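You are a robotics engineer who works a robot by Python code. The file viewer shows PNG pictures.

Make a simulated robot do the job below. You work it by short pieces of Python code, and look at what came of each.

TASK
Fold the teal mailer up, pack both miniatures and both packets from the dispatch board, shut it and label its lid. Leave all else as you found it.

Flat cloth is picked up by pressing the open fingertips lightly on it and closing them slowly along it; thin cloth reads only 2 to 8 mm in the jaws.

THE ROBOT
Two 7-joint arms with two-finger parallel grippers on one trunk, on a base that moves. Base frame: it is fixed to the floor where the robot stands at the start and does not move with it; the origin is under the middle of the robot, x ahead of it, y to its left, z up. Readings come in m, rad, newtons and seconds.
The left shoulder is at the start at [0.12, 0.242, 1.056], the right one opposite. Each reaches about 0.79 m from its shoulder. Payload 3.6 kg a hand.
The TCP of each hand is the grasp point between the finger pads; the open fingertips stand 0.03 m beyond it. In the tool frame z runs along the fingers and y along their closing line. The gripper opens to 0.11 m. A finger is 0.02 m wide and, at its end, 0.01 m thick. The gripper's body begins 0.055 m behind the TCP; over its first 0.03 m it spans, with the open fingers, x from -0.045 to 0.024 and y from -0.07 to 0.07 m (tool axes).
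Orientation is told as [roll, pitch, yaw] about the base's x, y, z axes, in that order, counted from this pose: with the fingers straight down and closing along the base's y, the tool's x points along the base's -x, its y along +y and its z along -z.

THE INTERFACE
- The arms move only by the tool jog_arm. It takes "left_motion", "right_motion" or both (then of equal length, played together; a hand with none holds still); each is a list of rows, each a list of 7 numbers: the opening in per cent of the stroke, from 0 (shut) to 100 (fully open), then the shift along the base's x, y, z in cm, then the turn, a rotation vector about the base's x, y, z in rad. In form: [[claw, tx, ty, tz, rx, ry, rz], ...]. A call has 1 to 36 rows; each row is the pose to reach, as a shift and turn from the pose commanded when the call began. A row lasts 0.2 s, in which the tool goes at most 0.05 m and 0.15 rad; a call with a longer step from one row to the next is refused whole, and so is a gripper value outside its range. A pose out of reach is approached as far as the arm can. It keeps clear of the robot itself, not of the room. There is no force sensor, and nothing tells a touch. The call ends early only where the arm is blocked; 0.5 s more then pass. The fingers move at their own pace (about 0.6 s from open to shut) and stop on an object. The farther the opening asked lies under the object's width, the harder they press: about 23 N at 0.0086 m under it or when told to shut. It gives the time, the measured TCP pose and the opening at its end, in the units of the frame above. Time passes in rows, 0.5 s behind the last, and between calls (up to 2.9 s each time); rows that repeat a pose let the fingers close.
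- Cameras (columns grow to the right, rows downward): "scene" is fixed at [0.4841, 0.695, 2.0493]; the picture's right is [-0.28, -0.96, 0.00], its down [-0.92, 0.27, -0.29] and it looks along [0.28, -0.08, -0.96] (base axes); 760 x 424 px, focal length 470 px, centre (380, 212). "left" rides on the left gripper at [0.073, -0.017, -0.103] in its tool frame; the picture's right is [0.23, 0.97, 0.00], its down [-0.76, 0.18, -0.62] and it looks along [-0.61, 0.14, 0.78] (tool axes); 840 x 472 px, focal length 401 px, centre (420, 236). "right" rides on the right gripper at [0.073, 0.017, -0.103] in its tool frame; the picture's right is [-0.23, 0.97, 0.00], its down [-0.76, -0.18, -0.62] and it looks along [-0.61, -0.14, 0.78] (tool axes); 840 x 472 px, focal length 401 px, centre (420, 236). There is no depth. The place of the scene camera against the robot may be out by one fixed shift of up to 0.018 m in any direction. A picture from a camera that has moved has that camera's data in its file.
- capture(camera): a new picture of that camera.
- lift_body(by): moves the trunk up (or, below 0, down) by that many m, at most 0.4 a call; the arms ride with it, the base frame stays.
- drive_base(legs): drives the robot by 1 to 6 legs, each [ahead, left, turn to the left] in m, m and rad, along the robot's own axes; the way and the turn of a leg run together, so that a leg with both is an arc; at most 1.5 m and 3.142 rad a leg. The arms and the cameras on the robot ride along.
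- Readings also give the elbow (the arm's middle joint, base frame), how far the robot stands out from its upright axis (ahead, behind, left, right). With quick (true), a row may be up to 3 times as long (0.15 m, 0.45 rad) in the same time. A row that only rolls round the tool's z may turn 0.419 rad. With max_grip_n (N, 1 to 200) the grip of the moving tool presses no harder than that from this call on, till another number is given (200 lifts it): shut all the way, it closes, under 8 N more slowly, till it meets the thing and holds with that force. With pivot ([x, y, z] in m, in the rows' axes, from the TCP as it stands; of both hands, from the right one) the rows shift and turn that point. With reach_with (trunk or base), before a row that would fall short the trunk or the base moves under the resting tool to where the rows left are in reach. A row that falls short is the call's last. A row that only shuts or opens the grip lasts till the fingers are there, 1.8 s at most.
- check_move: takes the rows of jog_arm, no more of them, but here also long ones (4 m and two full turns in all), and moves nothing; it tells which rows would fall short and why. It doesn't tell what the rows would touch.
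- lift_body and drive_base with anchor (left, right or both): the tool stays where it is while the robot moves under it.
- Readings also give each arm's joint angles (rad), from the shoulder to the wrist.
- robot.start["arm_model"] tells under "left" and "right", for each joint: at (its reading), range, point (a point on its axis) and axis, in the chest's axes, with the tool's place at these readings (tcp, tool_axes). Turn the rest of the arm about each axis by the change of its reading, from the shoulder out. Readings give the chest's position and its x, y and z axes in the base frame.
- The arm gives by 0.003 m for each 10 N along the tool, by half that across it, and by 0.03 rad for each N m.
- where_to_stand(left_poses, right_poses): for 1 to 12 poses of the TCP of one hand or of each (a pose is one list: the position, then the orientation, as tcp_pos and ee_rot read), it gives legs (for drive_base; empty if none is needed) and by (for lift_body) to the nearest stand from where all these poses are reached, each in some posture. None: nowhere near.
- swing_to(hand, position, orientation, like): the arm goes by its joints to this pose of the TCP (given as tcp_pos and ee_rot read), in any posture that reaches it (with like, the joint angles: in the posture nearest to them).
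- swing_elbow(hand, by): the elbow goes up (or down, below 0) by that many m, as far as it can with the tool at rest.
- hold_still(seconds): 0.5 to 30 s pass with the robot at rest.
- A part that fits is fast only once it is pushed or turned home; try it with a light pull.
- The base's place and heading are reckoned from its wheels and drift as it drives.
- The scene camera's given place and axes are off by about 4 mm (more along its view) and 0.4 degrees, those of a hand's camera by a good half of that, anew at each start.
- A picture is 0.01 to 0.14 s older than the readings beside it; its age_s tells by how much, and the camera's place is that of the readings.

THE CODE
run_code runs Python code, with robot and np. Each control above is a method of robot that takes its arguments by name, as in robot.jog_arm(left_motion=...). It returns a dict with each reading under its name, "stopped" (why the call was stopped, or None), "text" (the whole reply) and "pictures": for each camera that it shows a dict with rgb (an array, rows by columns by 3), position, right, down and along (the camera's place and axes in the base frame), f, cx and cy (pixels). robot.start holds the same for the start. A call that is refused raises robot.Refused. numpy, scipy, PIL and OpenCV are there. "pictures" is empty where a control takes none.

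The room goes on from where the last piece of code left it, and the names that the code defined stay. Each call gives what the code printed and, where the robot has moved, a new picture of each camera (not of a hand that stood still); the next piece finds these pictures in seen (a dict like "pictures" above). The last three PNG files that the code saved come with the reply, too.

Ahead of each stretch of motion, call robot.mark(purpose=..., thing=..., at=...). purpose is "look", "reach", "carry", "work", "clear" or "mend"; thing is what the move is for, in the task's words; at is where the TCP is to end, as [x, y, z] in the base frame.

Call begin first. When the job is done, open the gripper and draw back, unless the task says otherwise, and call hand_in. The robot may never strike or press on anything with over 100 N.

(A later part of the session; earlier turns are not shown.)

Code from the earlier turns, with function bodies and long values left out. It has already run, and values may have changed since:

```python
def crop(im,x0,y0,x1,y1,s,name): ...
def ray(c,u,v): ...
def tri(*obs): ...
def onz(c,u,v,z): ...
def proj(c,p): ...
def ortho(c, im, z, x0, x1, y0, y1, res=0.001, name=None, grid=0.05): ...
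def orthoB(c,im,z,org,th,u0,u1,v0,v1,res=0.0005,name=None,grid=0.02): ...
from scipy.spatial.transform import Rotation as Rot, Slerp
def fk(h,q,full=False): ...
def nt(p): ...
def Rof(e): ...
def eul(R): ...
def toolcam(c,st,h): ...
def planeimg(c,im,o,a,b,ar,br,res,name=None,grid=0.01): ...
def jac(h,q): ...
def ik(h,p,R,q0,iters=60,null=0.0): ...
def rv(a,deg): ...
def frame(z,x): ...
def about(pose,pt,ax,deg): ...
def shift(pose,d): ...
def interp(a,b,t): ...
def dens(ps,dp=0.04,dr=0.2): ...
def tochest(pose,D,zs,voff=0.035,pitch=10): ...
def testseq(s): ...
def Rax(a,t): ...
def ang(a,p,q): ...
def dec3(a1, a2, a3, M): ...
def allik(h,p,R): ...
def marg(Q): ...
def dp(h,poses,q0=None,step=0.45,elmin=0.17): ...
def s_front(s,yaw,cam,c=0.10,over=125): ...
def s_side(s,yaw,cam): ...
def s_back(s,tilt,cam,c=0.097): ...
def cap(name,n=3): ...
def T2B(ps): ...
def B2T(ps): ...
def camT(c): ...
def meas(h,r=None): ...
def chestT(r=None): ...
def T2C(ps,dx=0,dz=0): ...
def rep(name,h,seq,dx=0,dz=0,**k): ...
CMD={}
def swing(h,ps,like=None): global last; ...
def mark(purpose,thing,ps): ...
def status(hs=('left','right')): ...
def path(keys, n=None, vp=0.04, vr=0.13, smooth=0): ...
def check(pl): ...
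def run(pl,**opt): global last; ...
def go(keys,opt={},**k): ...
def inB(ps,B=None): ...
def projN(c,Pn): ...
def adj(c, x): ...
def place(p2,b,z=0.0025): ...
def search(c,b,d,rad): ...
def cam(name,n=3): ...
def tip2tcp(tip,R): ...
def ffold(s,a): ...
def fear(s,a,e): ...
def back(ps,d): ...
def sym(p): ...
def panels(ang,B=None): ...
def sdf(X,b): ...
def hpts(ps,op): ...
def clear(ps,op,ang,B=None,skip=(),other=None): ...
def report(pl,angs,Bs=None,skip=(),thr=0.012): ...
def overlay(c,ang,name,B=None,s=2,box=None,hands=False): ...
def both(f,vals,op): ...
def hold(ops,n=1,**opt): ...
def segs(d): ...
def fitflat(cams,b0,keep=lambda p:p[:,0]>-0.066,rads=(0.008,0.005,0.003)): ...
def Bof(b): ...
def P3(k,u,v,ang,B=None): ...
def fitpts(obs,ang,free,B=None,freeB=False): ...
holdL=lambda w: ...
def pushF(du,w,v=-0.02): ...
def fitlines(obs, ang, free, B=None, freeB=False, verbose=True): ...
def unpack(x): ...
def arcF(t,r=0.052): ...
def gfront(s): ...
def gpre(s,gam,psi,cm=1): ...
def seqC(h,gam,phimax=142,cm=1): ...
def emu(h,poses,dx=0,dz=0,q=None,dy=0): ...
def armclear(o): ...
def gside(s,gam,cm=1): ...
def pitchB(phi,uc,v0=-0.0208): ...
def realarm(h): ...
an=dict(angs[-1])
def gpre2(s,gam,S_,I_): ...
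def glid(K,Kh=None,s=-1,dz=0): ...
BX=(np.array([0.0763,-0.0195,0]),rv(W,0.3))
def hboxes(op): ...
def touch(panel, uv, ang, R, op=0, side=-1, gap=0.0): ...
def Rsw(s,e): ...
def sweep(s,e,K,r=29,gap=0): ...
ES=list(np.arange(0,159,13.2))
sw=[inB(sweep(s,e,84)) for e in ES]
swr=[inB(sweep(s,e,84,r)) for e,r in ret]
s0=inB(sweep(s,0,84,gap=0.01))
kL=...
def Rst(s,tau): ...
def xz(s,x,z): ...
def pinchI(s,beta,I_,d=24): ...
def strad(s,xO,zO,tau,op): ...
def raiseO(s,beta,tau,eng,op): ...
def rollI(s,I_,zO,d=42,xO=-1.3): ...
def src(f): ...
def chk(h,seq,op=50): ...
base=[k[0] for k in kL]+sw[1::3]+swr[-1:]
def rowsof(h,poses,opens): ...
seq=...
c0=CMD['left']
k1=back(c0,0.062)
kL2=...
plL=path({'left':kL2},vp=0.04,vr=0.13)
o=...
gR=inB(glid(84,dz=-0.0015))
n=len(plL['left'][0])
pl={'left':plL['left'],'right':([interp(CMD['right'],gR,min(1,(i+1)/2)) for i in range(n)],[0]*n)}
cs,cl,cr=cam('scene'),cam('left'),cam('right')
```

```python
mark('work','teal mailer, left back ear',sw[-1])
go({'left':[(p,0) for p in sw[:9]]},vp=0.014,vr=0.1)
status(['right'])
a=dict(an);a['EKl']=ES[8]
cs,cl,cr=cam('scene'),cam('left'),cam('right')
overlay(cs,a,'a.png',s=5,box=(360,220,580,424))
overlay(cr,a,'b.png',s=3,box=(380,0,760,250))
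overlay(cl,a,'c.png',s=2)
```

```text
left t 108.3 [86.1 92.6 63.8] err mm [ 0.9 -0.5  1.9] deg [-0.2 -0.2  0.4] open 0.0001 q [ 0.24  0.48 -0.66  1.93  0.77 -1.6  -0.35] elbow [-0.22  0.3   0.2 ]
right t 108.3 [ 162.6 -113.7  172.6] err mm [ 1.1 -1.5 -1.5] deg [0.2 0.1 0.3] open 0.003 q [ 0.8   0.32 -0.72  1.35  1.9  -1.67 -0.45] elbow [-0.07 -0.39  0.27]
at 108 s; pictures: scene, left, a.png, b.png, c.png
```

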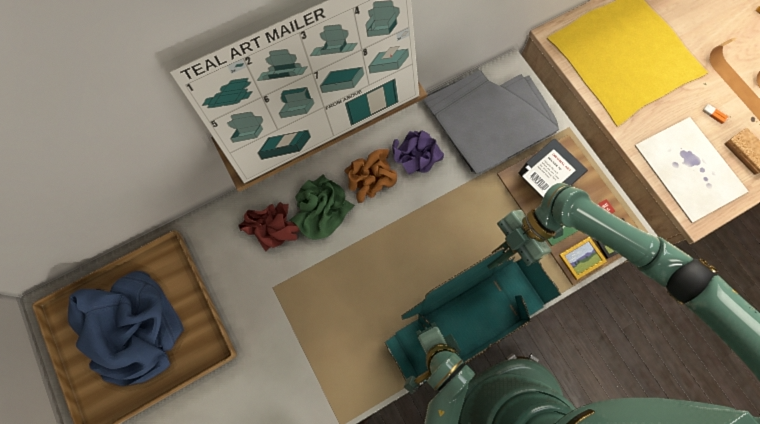

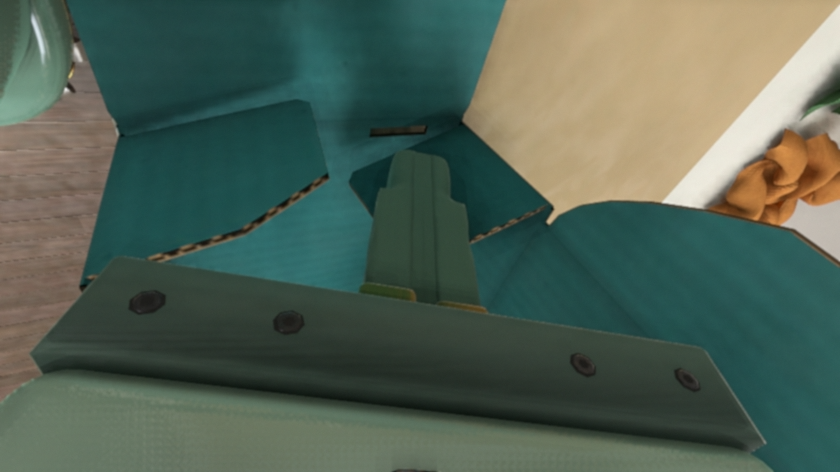

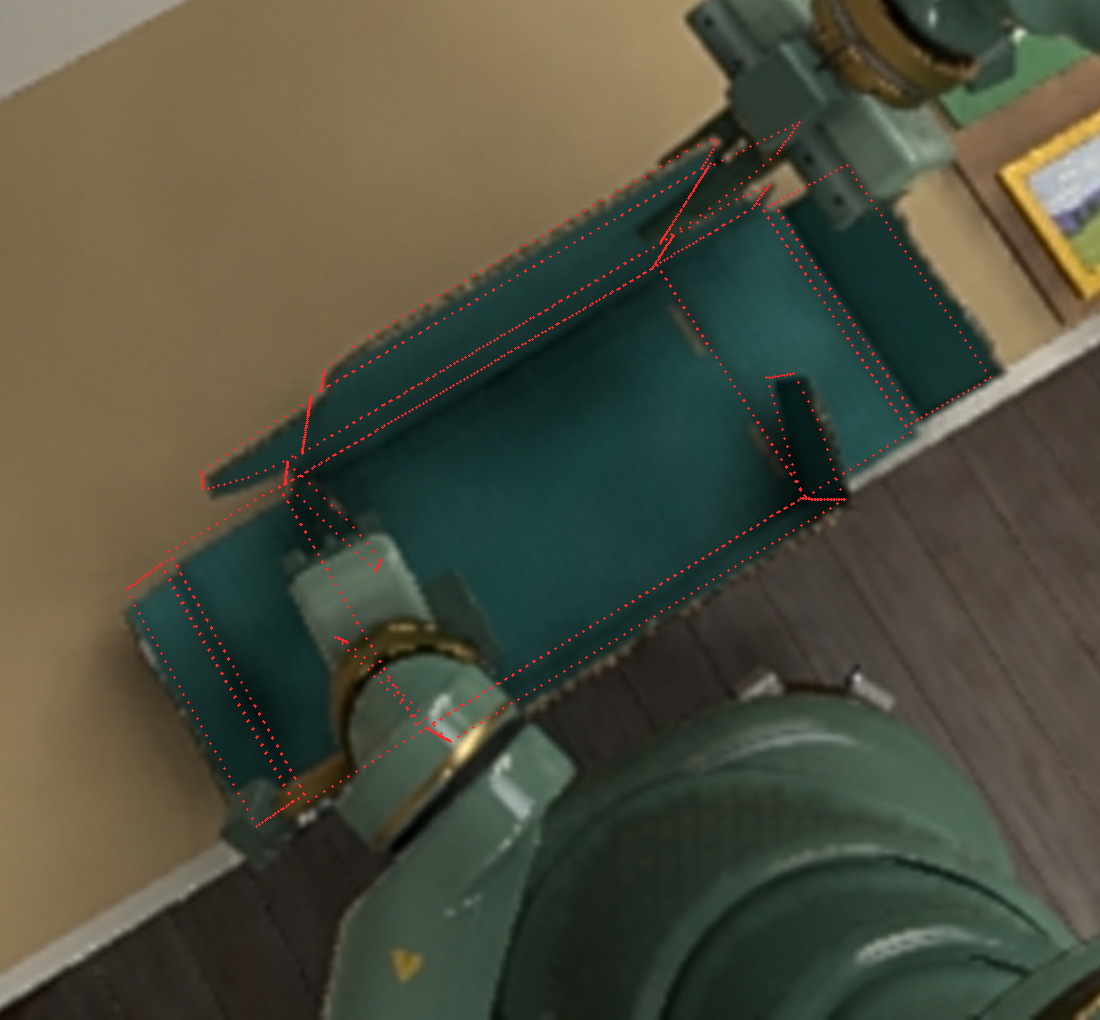

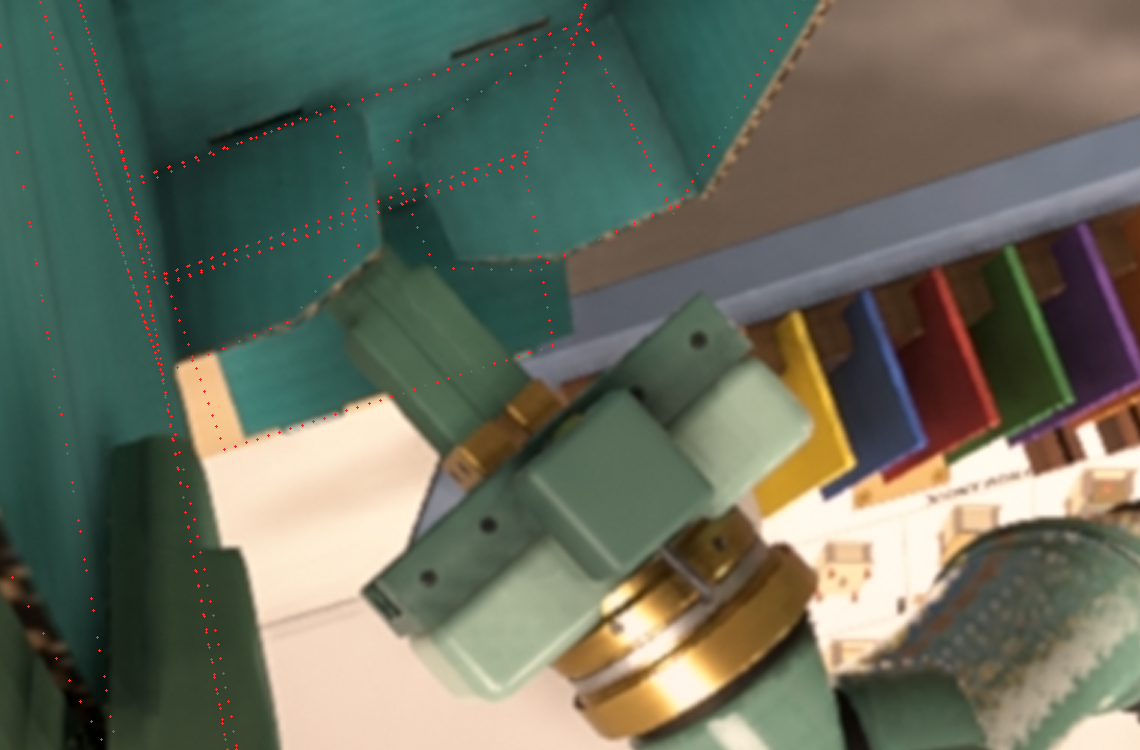

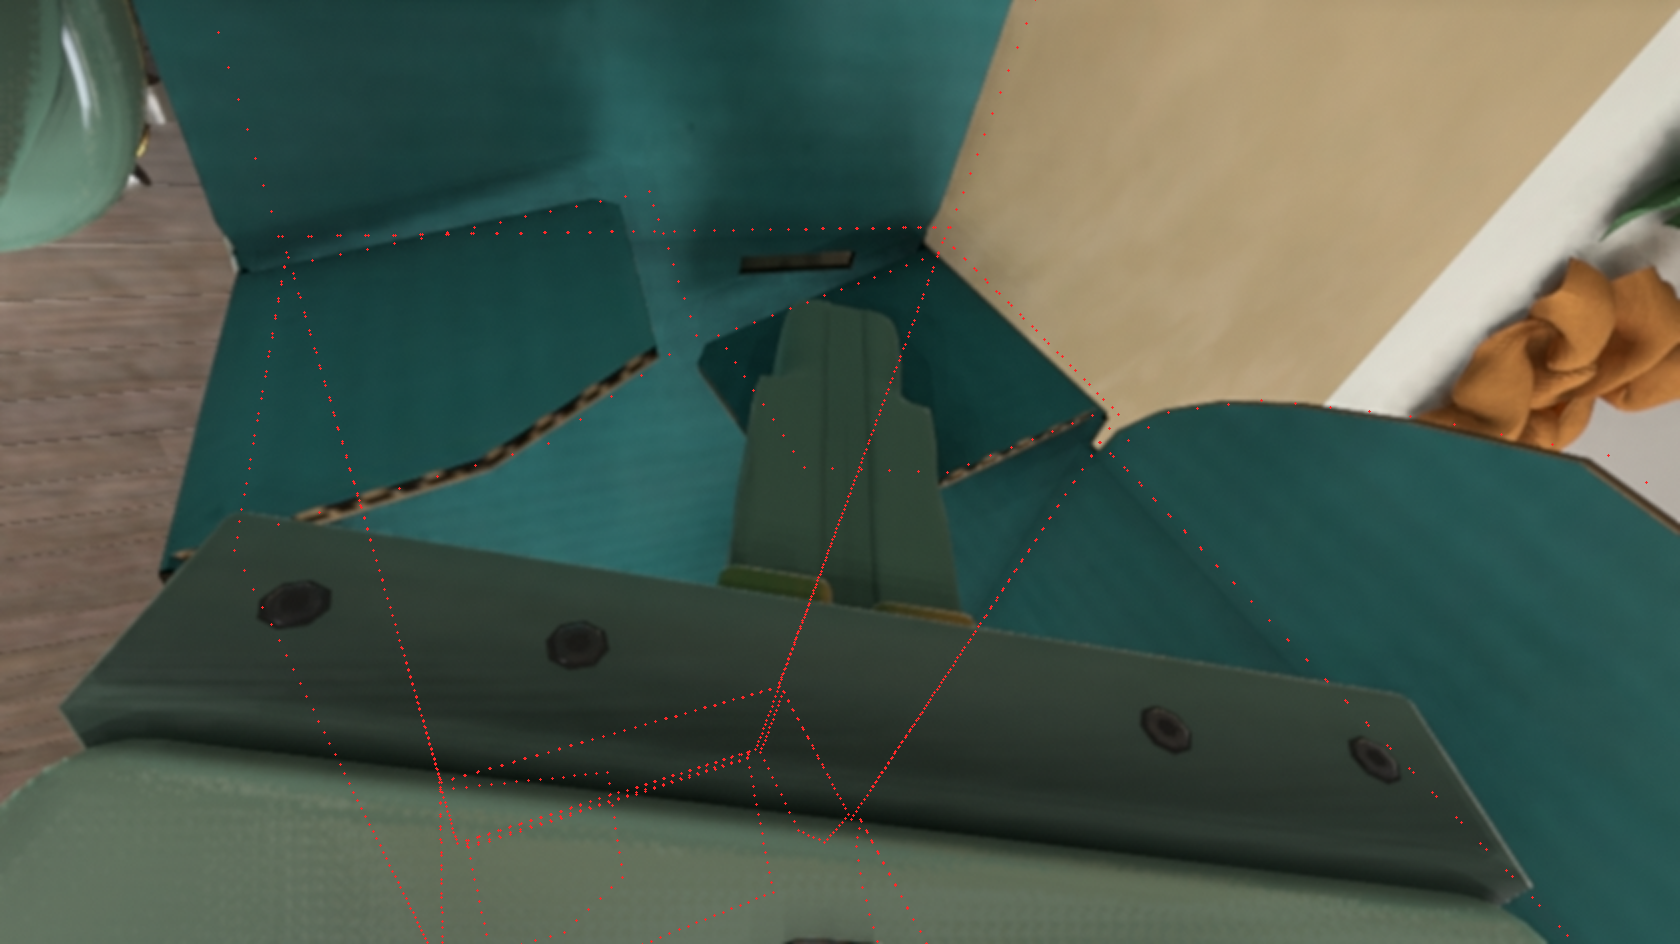

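```python
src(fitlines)
o=[(cl,'base',(66.5,112.6),925/2,243/2),(cl,'base',(-66.5,112.6),238/2,268/2),(cl,'K',(129.7,110),1105/2,415/2),(cl,'EKl',(70.5,171),700/2,347/2),(cl,'EFl',(-111,171),657/2,352/2),(cl,'F',(-129.7,110),163/2,575/2),
(cr,'EKl',(111,171),380+382/3,247/3),(cr,'EFl',(-111,171),380+455/3,258/3),(cr,'F',(-129.7,110),380+700/3,197/3),(cr,'Il',(60.1,244.6),380+245/3,437/3),
(cs,'F',(-129.7,-110),360+848/5,220+500/5),(cs,'Ir',(-60.1,-244.6),360+1002/5,220+370/5),(cs,'Il',(60.1,244.6),360+125/5,220+612/5)]
a2,B2=fitlines(o,a,['K','EKl','EFl','F'],BX,True)
```

```text
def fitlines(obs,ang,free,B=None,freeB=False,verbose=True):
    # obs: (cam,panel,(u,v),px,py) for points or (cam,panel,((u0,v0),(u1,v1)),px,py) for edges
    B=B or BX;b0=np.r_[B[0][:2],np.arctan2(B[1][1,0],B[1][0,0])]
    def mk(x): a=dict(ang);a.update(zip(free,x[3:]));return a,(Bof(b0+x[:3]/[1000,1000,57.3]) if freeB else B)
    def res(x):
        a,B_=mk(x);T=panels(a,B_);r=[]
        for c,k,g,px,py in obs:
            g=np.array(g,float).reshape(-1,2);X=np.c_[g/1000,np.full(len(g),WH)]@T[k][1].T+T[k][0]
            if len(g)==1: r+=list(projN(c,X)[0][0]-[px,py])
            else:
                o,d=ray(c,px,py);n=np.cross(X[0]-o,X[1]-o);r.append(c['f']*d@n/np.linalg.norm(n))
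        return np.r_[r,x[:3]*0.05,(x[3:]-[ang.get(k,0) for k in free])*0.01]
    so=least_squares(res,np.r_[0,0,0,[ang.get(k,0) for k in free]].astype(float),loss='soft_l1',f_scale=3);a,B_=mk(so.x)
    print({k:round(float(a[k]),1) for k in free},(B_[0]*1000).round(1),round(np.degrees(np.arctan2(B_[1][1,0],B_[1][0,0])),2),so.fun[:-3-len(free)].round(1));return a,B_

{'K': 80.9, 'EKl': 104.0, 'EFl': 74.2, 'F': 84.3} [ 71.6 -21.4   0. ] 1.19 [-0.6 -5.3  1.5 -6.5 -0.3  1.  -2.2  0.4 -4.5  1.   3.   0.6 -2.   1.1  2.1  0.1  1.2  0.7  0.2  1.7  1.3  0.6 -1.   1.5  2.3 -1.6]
at 108 s; pictures: none, as the robot has not moved
```

```python
d=np.array([-0.001,-0.002,0])
go({'left':[(shift(p,d),0) for p in sw[9:]]},vp=0.012,vr=0.1)
a=dict(a2);a['EKl']=158
cs,cl,cr=cam('scene'),cam('left'),cam('right')
overlay(cs,a,'a.png',s=5,box=(360,220,580,424))
overlay(cr,a,'b.png',s=3,box=(380,0,760,250))
overlay(cl,a,'c.png',s=2)
```

```text
left t 109.8 [102.1  50.   58.3] err mm [0.1 0.2 0. ] deg [-0.1 -0.1  0.3] open 0.0001 q [ 0.28  0.31 -0.76  1.83  0.48 -1.65 -0.24] elbow [-0.2   0.25  0.19]
at 110 s; pictures: scene, left, a.png, b.png, c.png
```

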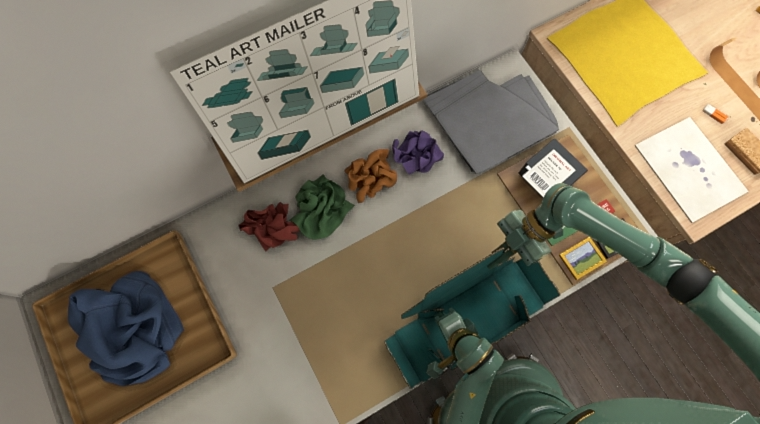

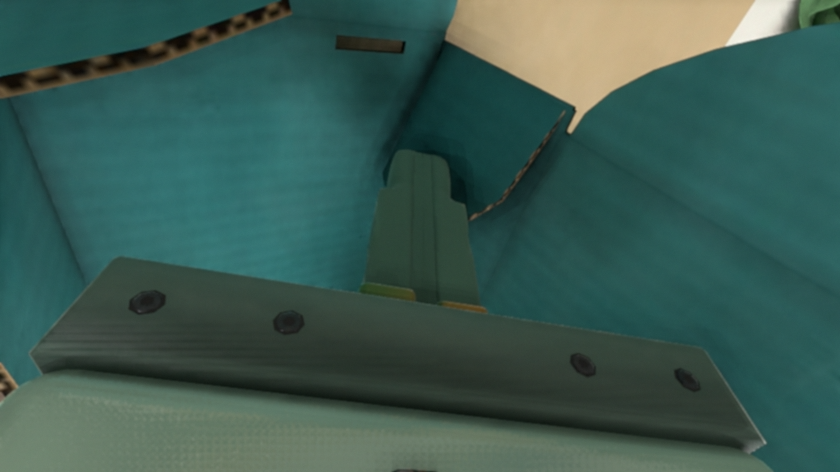

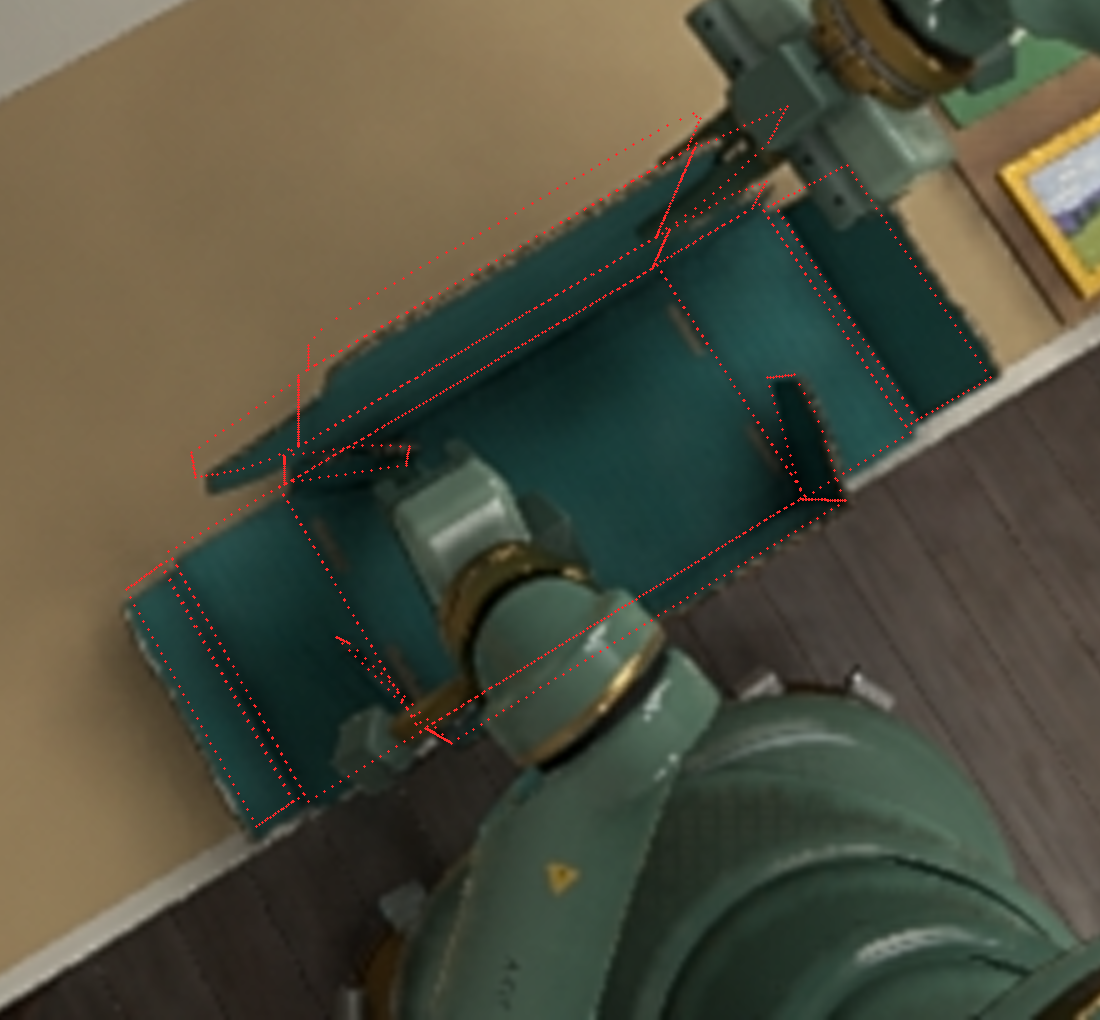

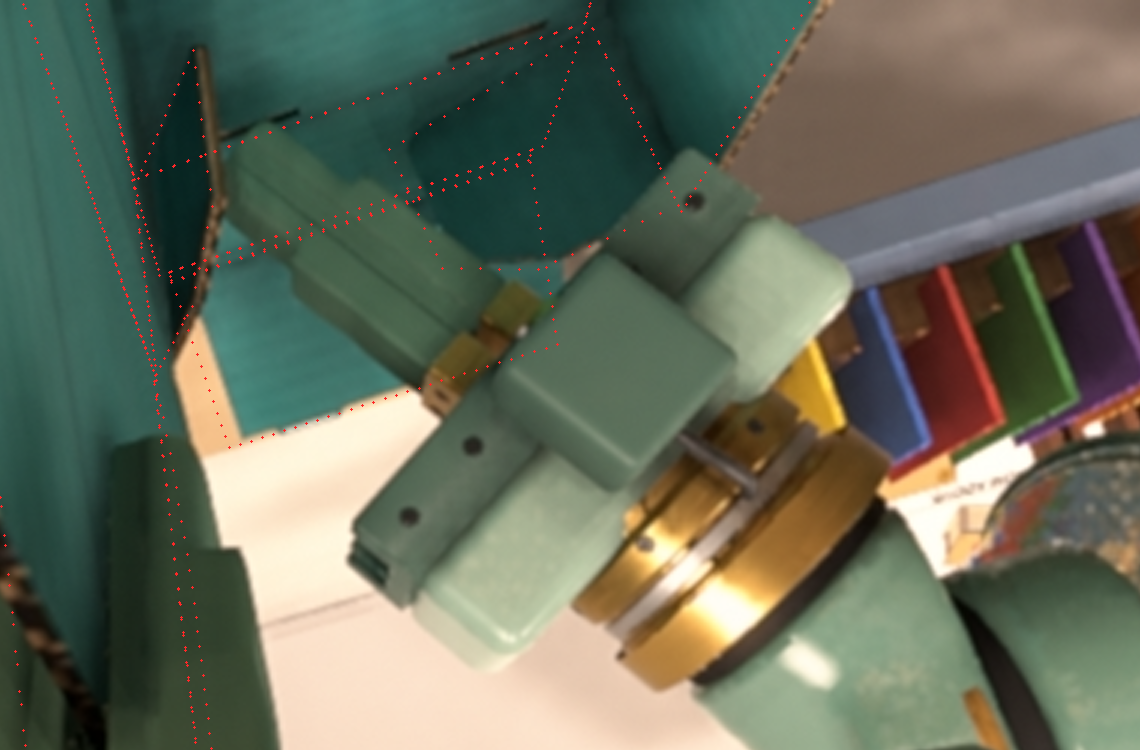

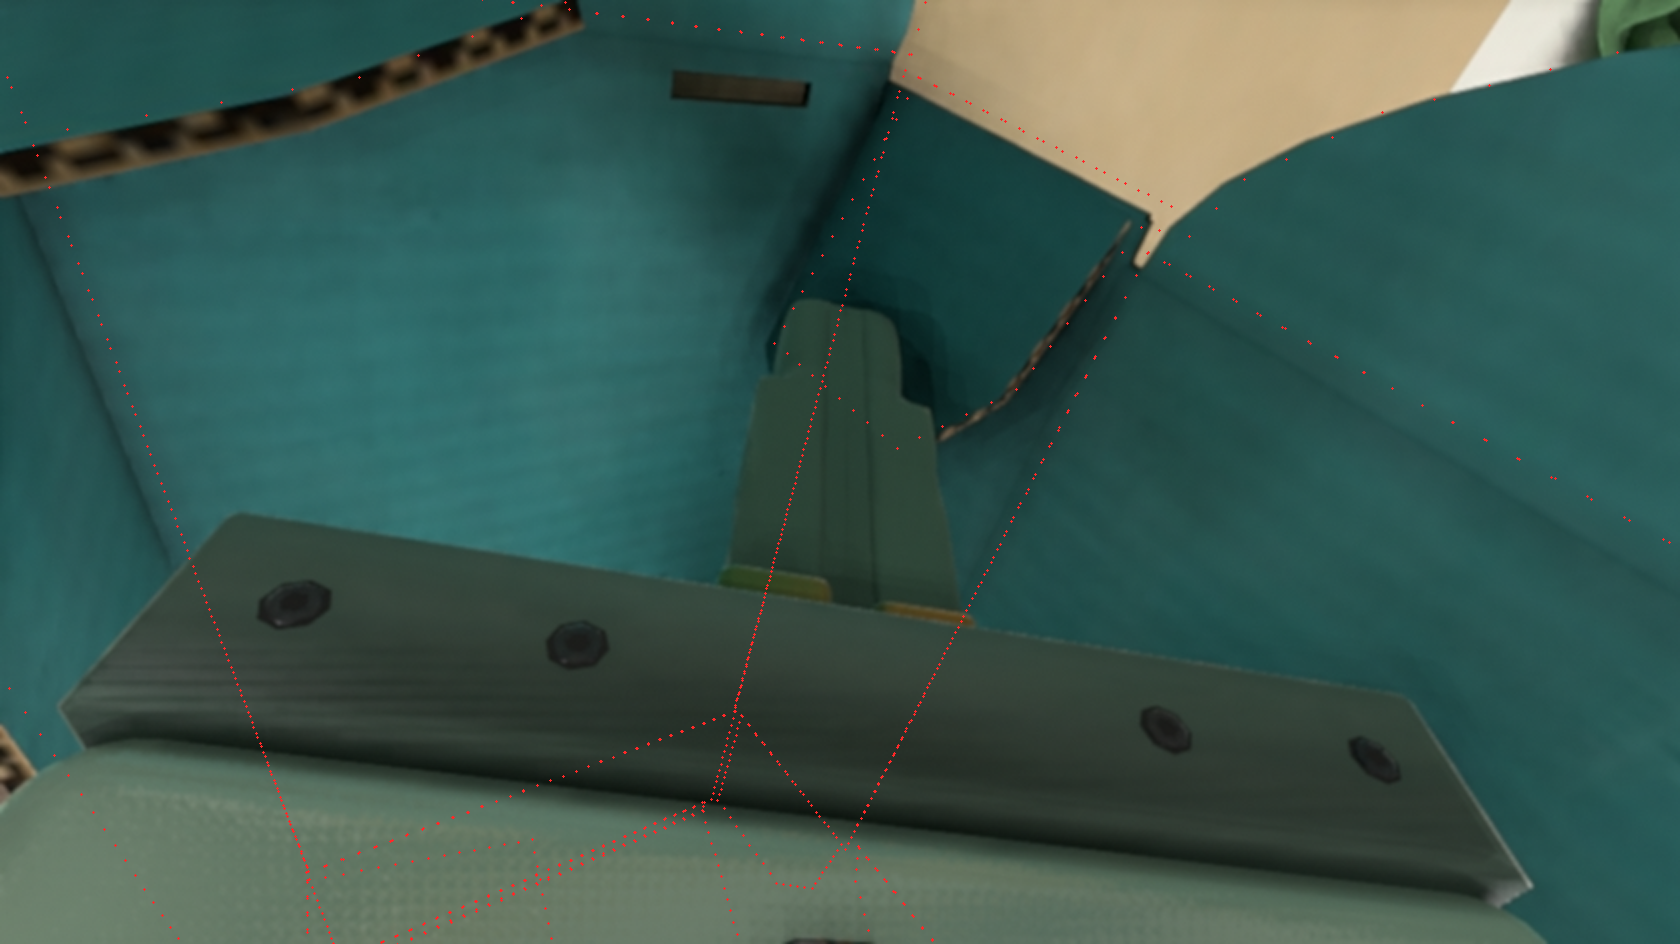

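```python
BX=Bof([0.072,-0.0215,np.radians(1.0)]);an.update(K=81,L=3,EKl=88,F=84.5)
pI=inB(pinchI(1,0,68))
pre=back(pI,0.03)
mid=interp(swr[-1],pre,0.5);mid=(np.array([0.078,0.135,0.125]),mid[1])
kP=[(shift(p,d),0) for p in swr]+[(mid,10),(shift(pre,[0,0,0.004]),22)]
plP=path({'left':kP},vp=0.025,vr=0.13)
report(plP,an,skip=('EKl',))
for i,(p,o) in enumerate(zip(*plP['left'])): print(i,(p[0]*1000).round(0),round(o),round(clear(p,o,an)['EKl'][0]*1000,1))
print(pI)
```

```text
left 18 {'Il': (-1.3, 'tip+', 15)}
0 [95. 57. 64.] 0 22.0
1 [87. 74. 77.] 0 5.8
2 [90. 81. 90.] 0 1.7
3 [89. 88. 96.] 1 4.0
4 [ 87.  96. 101.] 3 10.1
5 [ 85. 103. 105.] 4 15.7
6 [ 84. 111. 110.] 5 21.9
7 [ 82. 118. 115.] 7 28.8
8 [ 80. 126. 119.] 8 36.0
9 [ 78. 133. 124.] 10 43.4
10 [ 77. 141. 121.] 11 45.3
11 [ 74. 149. 115.] 13 46.2
12 [ 72. 157. 109.] 15 48.3
13 [ 70. 165. 103.] 16 51.5
14 [ 68. 173.  97.] 18 55.8
15 [ 66. 181.  91.] 20 61.1
16 [ 64. 189.  86.] 21 67.2
17 [ 63. 192.  83.] 22 69.9
(array([0.063, 0.181, 0.051]), array([[-1.   , -0.016,  0.007],
       [-0.017,  0.927, -0.375],
       [ 0.   , -0.375, -0.927]]))
at 110 s; pictures: none, as the robot has not moved
```

```python
mid=(np.array([0.075,0.150,0.122]),interp(swr[-1],pre,0.6)[1])
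kP=[(shift(p,d),0) for p in swr]+[(mid,12),(back(pI,0.055),22),(back(pI,0.033),22)]
plP=path({'left':kP},vp=0.025,vr=0.135)
report(plP,an,skip=('EKl',))
mark('reach','teal mailer, left inner wall',pI)
run(plP)
cs,cl,cr=cam('scene'),cam('left'),cam('right')
overlay(cs,an,'a.png',s=5,box=(360,220,580,424))
overlay(cr,an,'b.png',s=3,box=(380,0,760,250))
overlay(cl,an,'c.png',s=2)
```

```text
left 18 {'Il': (11.0, 'tip+', 17)}
left t 114.2 [ 61.6 194.5  80.6] err mm [-1.6  0.9 -1.4] deg [-0.1  0.1  0.2] open 0.0241 q [ 0.2   0.36 -0.04  1.76  1.6  -2.28  1.06] elbow [-0.22  0.28  0.19]
at 114 s; pictures: scene, left, a.png, b.png, c.png
```

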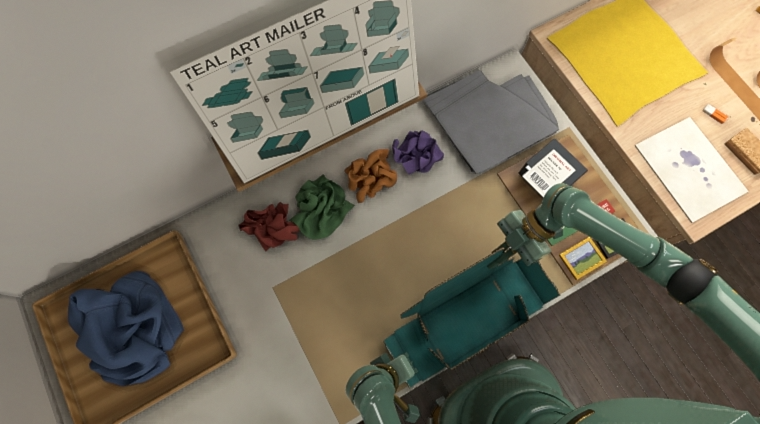

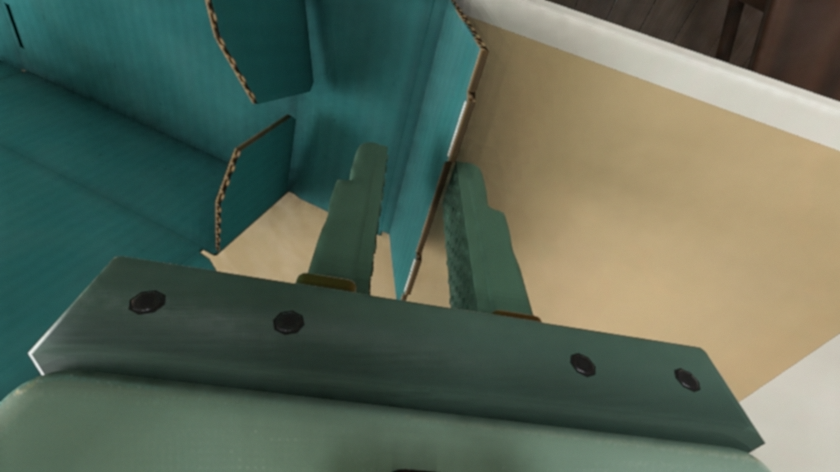

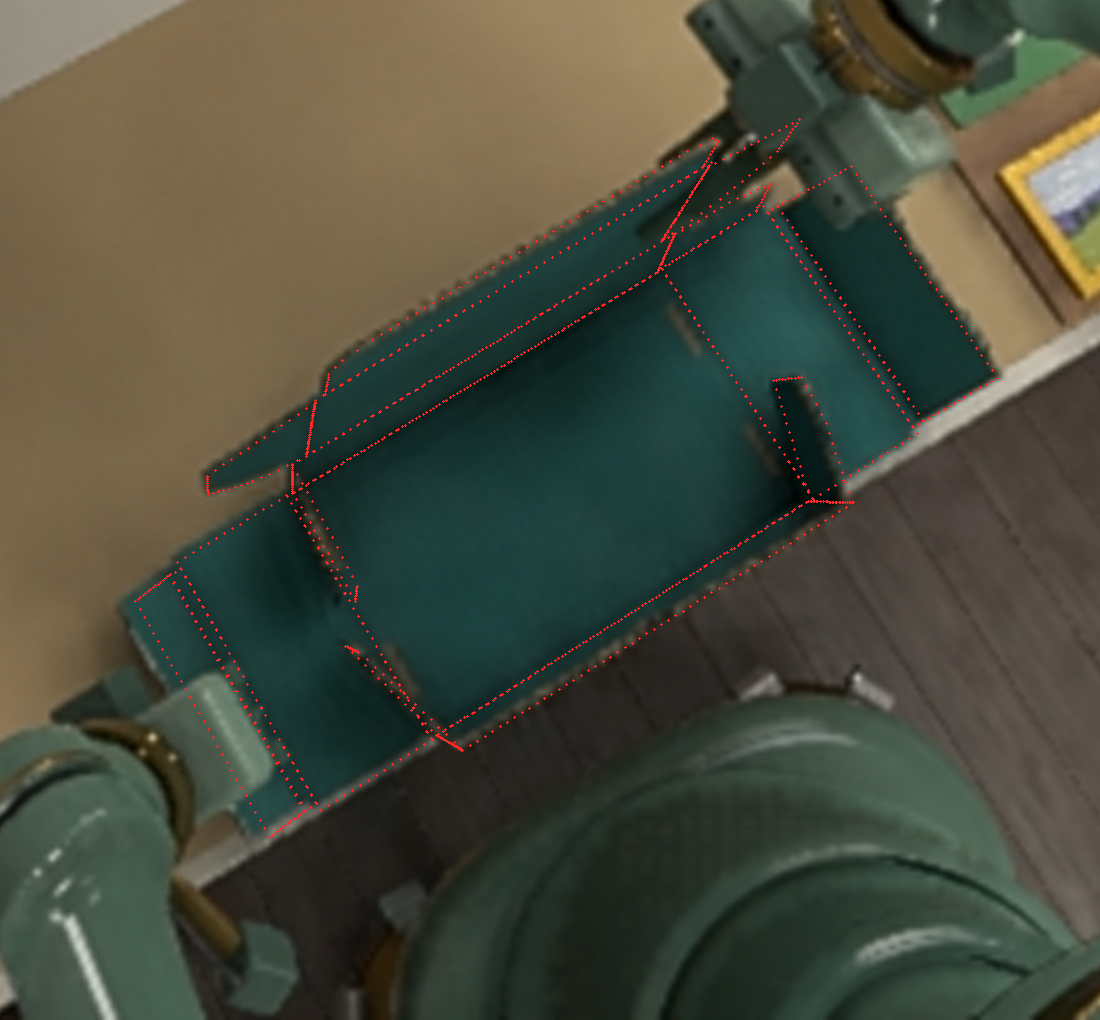

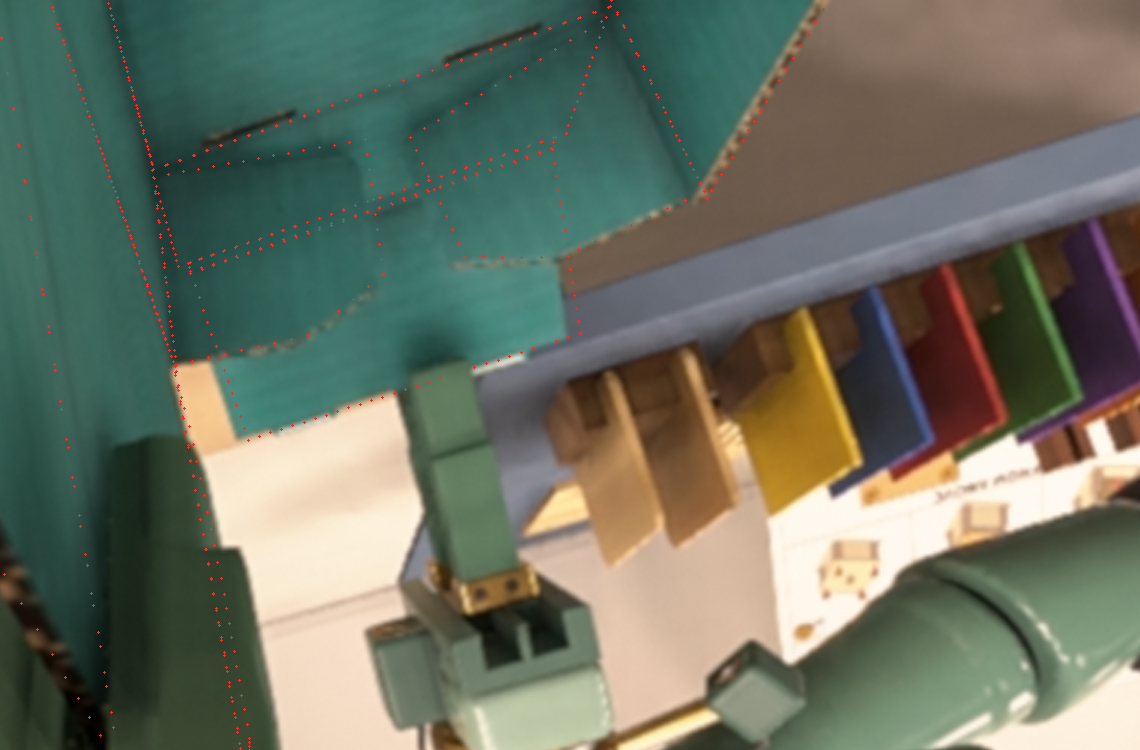

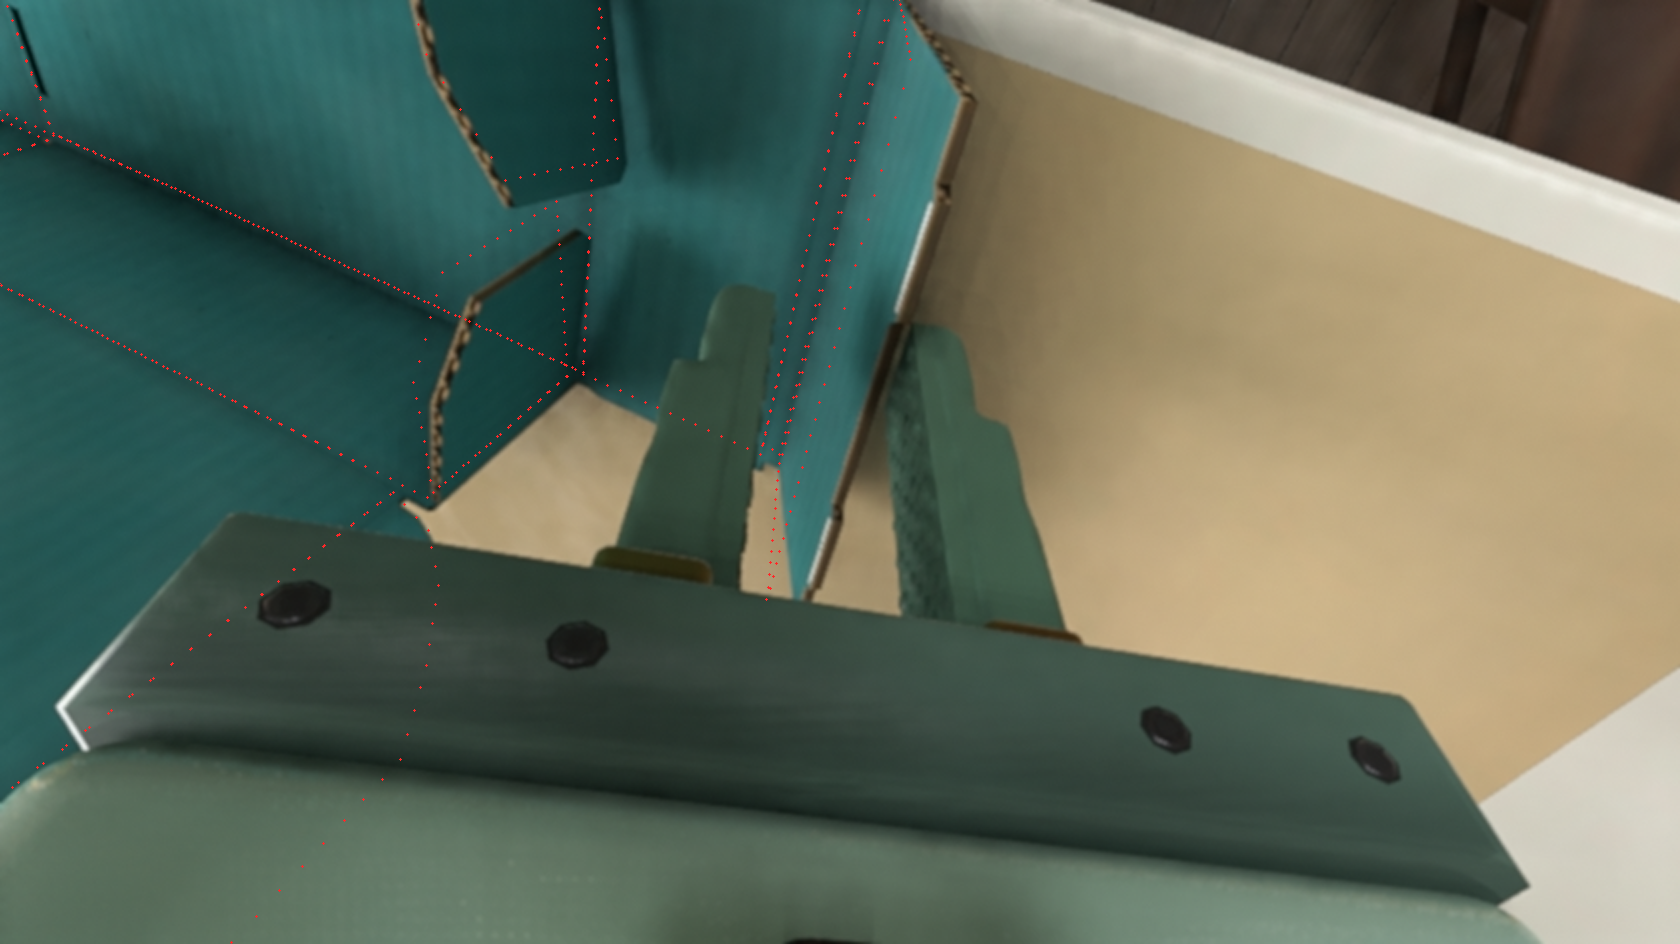

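```python
def L2(k,g,x,y,s=2): return (cl,k,g,x/s,y/s)
def R3(k,g,x,y,s=3,x0=380,y0=0): return (cr,k,g,x0+x/s,y0+y/s)
def S5(k,g,x,y,s=5,x0=360,y0=220): return (cs,k,g,x0+x/s,y0+y/s)
o=[L2('base',(66.5,112.6),580,383),L2('K',(129.7,110),433,508),L2('EKl',(70.5,171),580,232),L2('EKl',(111,171),472,300),L2('EFl',(-111,171),510,203),L2('EFl',(-70.5,171),625,178),
L2('Il',(-60.1,244.6),968,97),L2('Ol',(67,176.8),757,468),L2('Il',((-60.1,244.6),(60.1,244.6)),870,415),
R3('EFl',(-111,171),452,264),R3('F',(-129.7,110),698,198),R3('Il',(60.1,244.6),236,441),R3('Il',(-60.1,244.6),566,338),R3('K',(129.7,110),172,362),
S5('F',(-129.7,-110),846,500),S5('Ir',(-60.1,-244.6),998,372),S5('Il',(60.1,244.6),118,607),S5('Il',(-60.1,244.6),256,838)]
a2,B2=fitlines(o,an,['K','EKl','EFl','F','Il'],BX,True)
```

```text
{'K': 81.6, 'EKl': 81.3, 'EFl': 72.1, 'F': 84.1, 'Il': 58.3} [ 76.9 -21.4   0. ] 1.34 [ 1.4  0.4 -1.7  0.   0.8 -2.2  0.1  0.2  1.  -2.3 -1.2 -1.5 -0.6  1.5  1.5 -1.8 -0.2  0.5  0.  -1.5  1.3  0.5 -0.6 -1.6 -1.1 -2.2  4.9  0.5 -1.4
 -1.5 -1.  -0.8 -0.3 -1.6  0.4]
at 114 s; pictures: none, as the robot has not moved
```

```python
BX=B2;an.update(a2);an['L']=2.5
pI=inB(pinchI(1,0,58))
plA=path({'left':[(back(pI,0.02),22),(pI,22)]},vp=0.02)
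report(plA,an)
bs=[0,10,20,30,40,50,60,70];Is=[58,58,58,58,56,54,50,45]
for b,i in zip(bs,Is):
    a=dict(an,Ol=b,Il=i,EKl=max(81,min(90,b+30)),EFl=max(72,min(90,b+30)));p=inB(pinchI(1,b,i))
    o=clear(p,2,a,other=(CMD['right'],0));print(b,i,{k:(round(float(v[0])*1000,1),v[1]) for k,v in o.items() if v[0]<0.02})
for b,t in((25,35),(30,35),(45,36),(60,38),(75,40),(90,43)):
    a=dict(an,Ol=b,Il=58);p,op=raiseO(1,b,t,20,85)
    o=clear(inB(p),op,a,other=(CMD['right'],0));print('raise',b,t,{k:(round(float(v[0])*1000,1),v[1]) for k,v in o.items() if v[0]<0.02})
for i,z in((58,50),(68,50),(90,44),(120,35),(150,30),(170,28)):
    a=dict(an,Ol=90,Il=i,EKl=90,EFl=90);p,op=rollI(1,i,z)
    o=clear(inB(p),op,a,other=(CMD['right'],0));print('roll',i,round(op),round(np.degrees(np.arccos(-p[1][2,2]))),{k:(round(float(v[0])*1000,1),v[1]) for k,v in o.items() if v[0]<0.02})
```

```text
left 4 {'Il': (3.4, 'tip+', 0), 'table': (9.9, 'tip+', 3)}
0 58 {'Il': (0.0, 'tip+'), 'table': (15.8, 'tip+')}
10 58 {'Il': (-0.0, 'tip+')}
20 58 {'Il': (0.0, 'tip+')}
30 58 {'Il': (-0.0, 'fin+')}
40 56 {'Il': (0.0, 'fin+')}
50 54 {'Il': (-0.0, 'tip+')}
60 50 {'Il': (0.0, 'fin+')}
70 45 {'Il': (-0.0, 'fin+')}
raise 25 35 {'Ol': (3.1, 'tip+'), 'Sl': (-0.2, 'tip+'), 'Il': (0.6, 'tip+'), 'table': (8.0, 'tip+')}
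raise 30 35 {'Ol': (2.7, 'tip+'), 'Sl': (-0.2, 'tip+'), 'Il': (0.7, 'tip+'), 'table': (13.4, 'tip+')}
raise 45 36 {'Ol': (1.1, 'tip+'), 'Sl': (0.1, 'tip+'), 'Il': (0.9, 'tip+')}
raise 60 38 {'EFl': (8.4, 'tip+'), 'EKl': (18.8, 'tip+'), 'Ol': (0.2, 'tip+'), 'Sl': (2.2, 'tip+'), 'Il': (3.9, 'tip+')}
raise 75 40 {'EFl': (-2.3, 'tip+'), 'EKl': (8.3, 'tip+'), 'Ol': (0.3, 'tip+'), 'Sl': (6.1, 'tip+'), 'Il': (9.5, 'tip+')}
raise 90 43 {'EFl': (-0.6, 'tip+'), 'EKl': (4.5, 'tip+'), 'Ol': (0.3, 'tip+'), 'Sl': (9.6, 'tip+'), 'Il': (8.5, 'tip-')}
roll 58 51 50 {'EFl': (2.9, 'tip+'), 'EKl': (5.8, 'tip+'), 'Ol': (0.3, 'tip+'), 'Sl': (10.7, 'tip+'), 'Il': (0.6, 'tip-')}
roll 68 49 43 {'EFl': (2.9, 'tip+'), 'EKl': (5.8, 'tip+'), 'Ol': (0.3, 'tip+'), 'Sl': (9.5, 'tip+'), 'Il': (0.6, 'tip-')}
roll 90 47 32 {'EFl': (2.9, 'tip+'), 'EKl': (5.1, 'tip+'), 'Ol': (0.8, 'tip+'), 'Sl': (10.8, 'tip+'), 'Il': (0.6, 'tip-')}
roll 120 37 22 {'EFl': (2.9, 'tip+'), 'EKl': (4.1, 'tip+'), 'Ol': (0.3, 'tip+'), 'Sl': (10.8, 'tip+'), 'Il': (0.6, 'tip-')}
roll 150 22 10 {'EFl': (2.8, 'tip+'), 'EKl': (3.6, 'tip+'), 'Ol': (0.3, 'tip+'), 'Sl': (6.3, 'fin+'), 'Il': (0.5, 'tip-')}
roll 170 9 5 {'EFl': (2.9, 'tip+'), 'EKl': (3.6, 'tip+'), 'Ol': (0.4, 'tip+'), 'Sl': (3.4, 'fin+'), 'Il': (0.3, 'tip-')}
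at 114 s; pictures: none, as the robot has not moved
```

```python
run(plA)
hold({'left':0})
lift=[(inB(pinchI(1,b,i)),0) for b,i in zip(bs[1:4],Is[1:4])]
mark('work','teal mailer, left side wall',inB(pinchI(1,62,50)))
go({'left':lift},vp=0.012,vr=0.1)
status(['right'])
a=dict(an,Ol=30)
def look(a,B=None,rb=(380,0,760,250)):
    global cs,cl,cr
    cs,cl,cr=cam('scene'),cam('left'),cam('right')
    overlay(cs,a,'a.png',B=B,s=5,box=(360,220,580,424))
    overlay(cr,a,'b.png',B=B,s=3 if rb else 2,box=rb)
    overlay(cl,a,'c.png',B=B,s=2)
look(a)
```

```text
left t 115.5 [ 67.3 190.6  49.1] err mm [0.4 1.  2. ] deg [0.  0.  0.2] open 0.0241 q [ 0.19  0.28  0.07  1.59  1.59 -2.16  0.81] elbow [-0.22  0.26  0.19]
left t 116.0 [ 67.4 191.1  48.6] err mm [0.5 1.5 1.5] deg [ 0.1  0.2 -0.1] open 0.0022 q [ 0.19  0.28  0.07  1.59  1.59 -2.16  0.81] elbow [-0.23  0.26  0.19]
left t 117.9 [ 68.6 154.9  90.8] err mm [0.8 1.4 0.5] deg [ 0.3 -0.2  0.2] open 0.0024 q [ 0.3   0.31 -0.32  1.84  1.44 -2.53  1.46] elbow [-0.19  0.26  0.2 ]
right t 117.9 [ 162.4 -113.5  172.9] err mm [ 0.8 -1.2 -1.2] deg [ 0.3 -0.3  0.3] open 0.003 q [ 0.79  0.32 -0.72  1.36  1.89 -1.66 -0.45] elbow [-0.07 -0.39  0.27]
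at 118 s; pictures: scene, left, a.png, b.png, c.png
```

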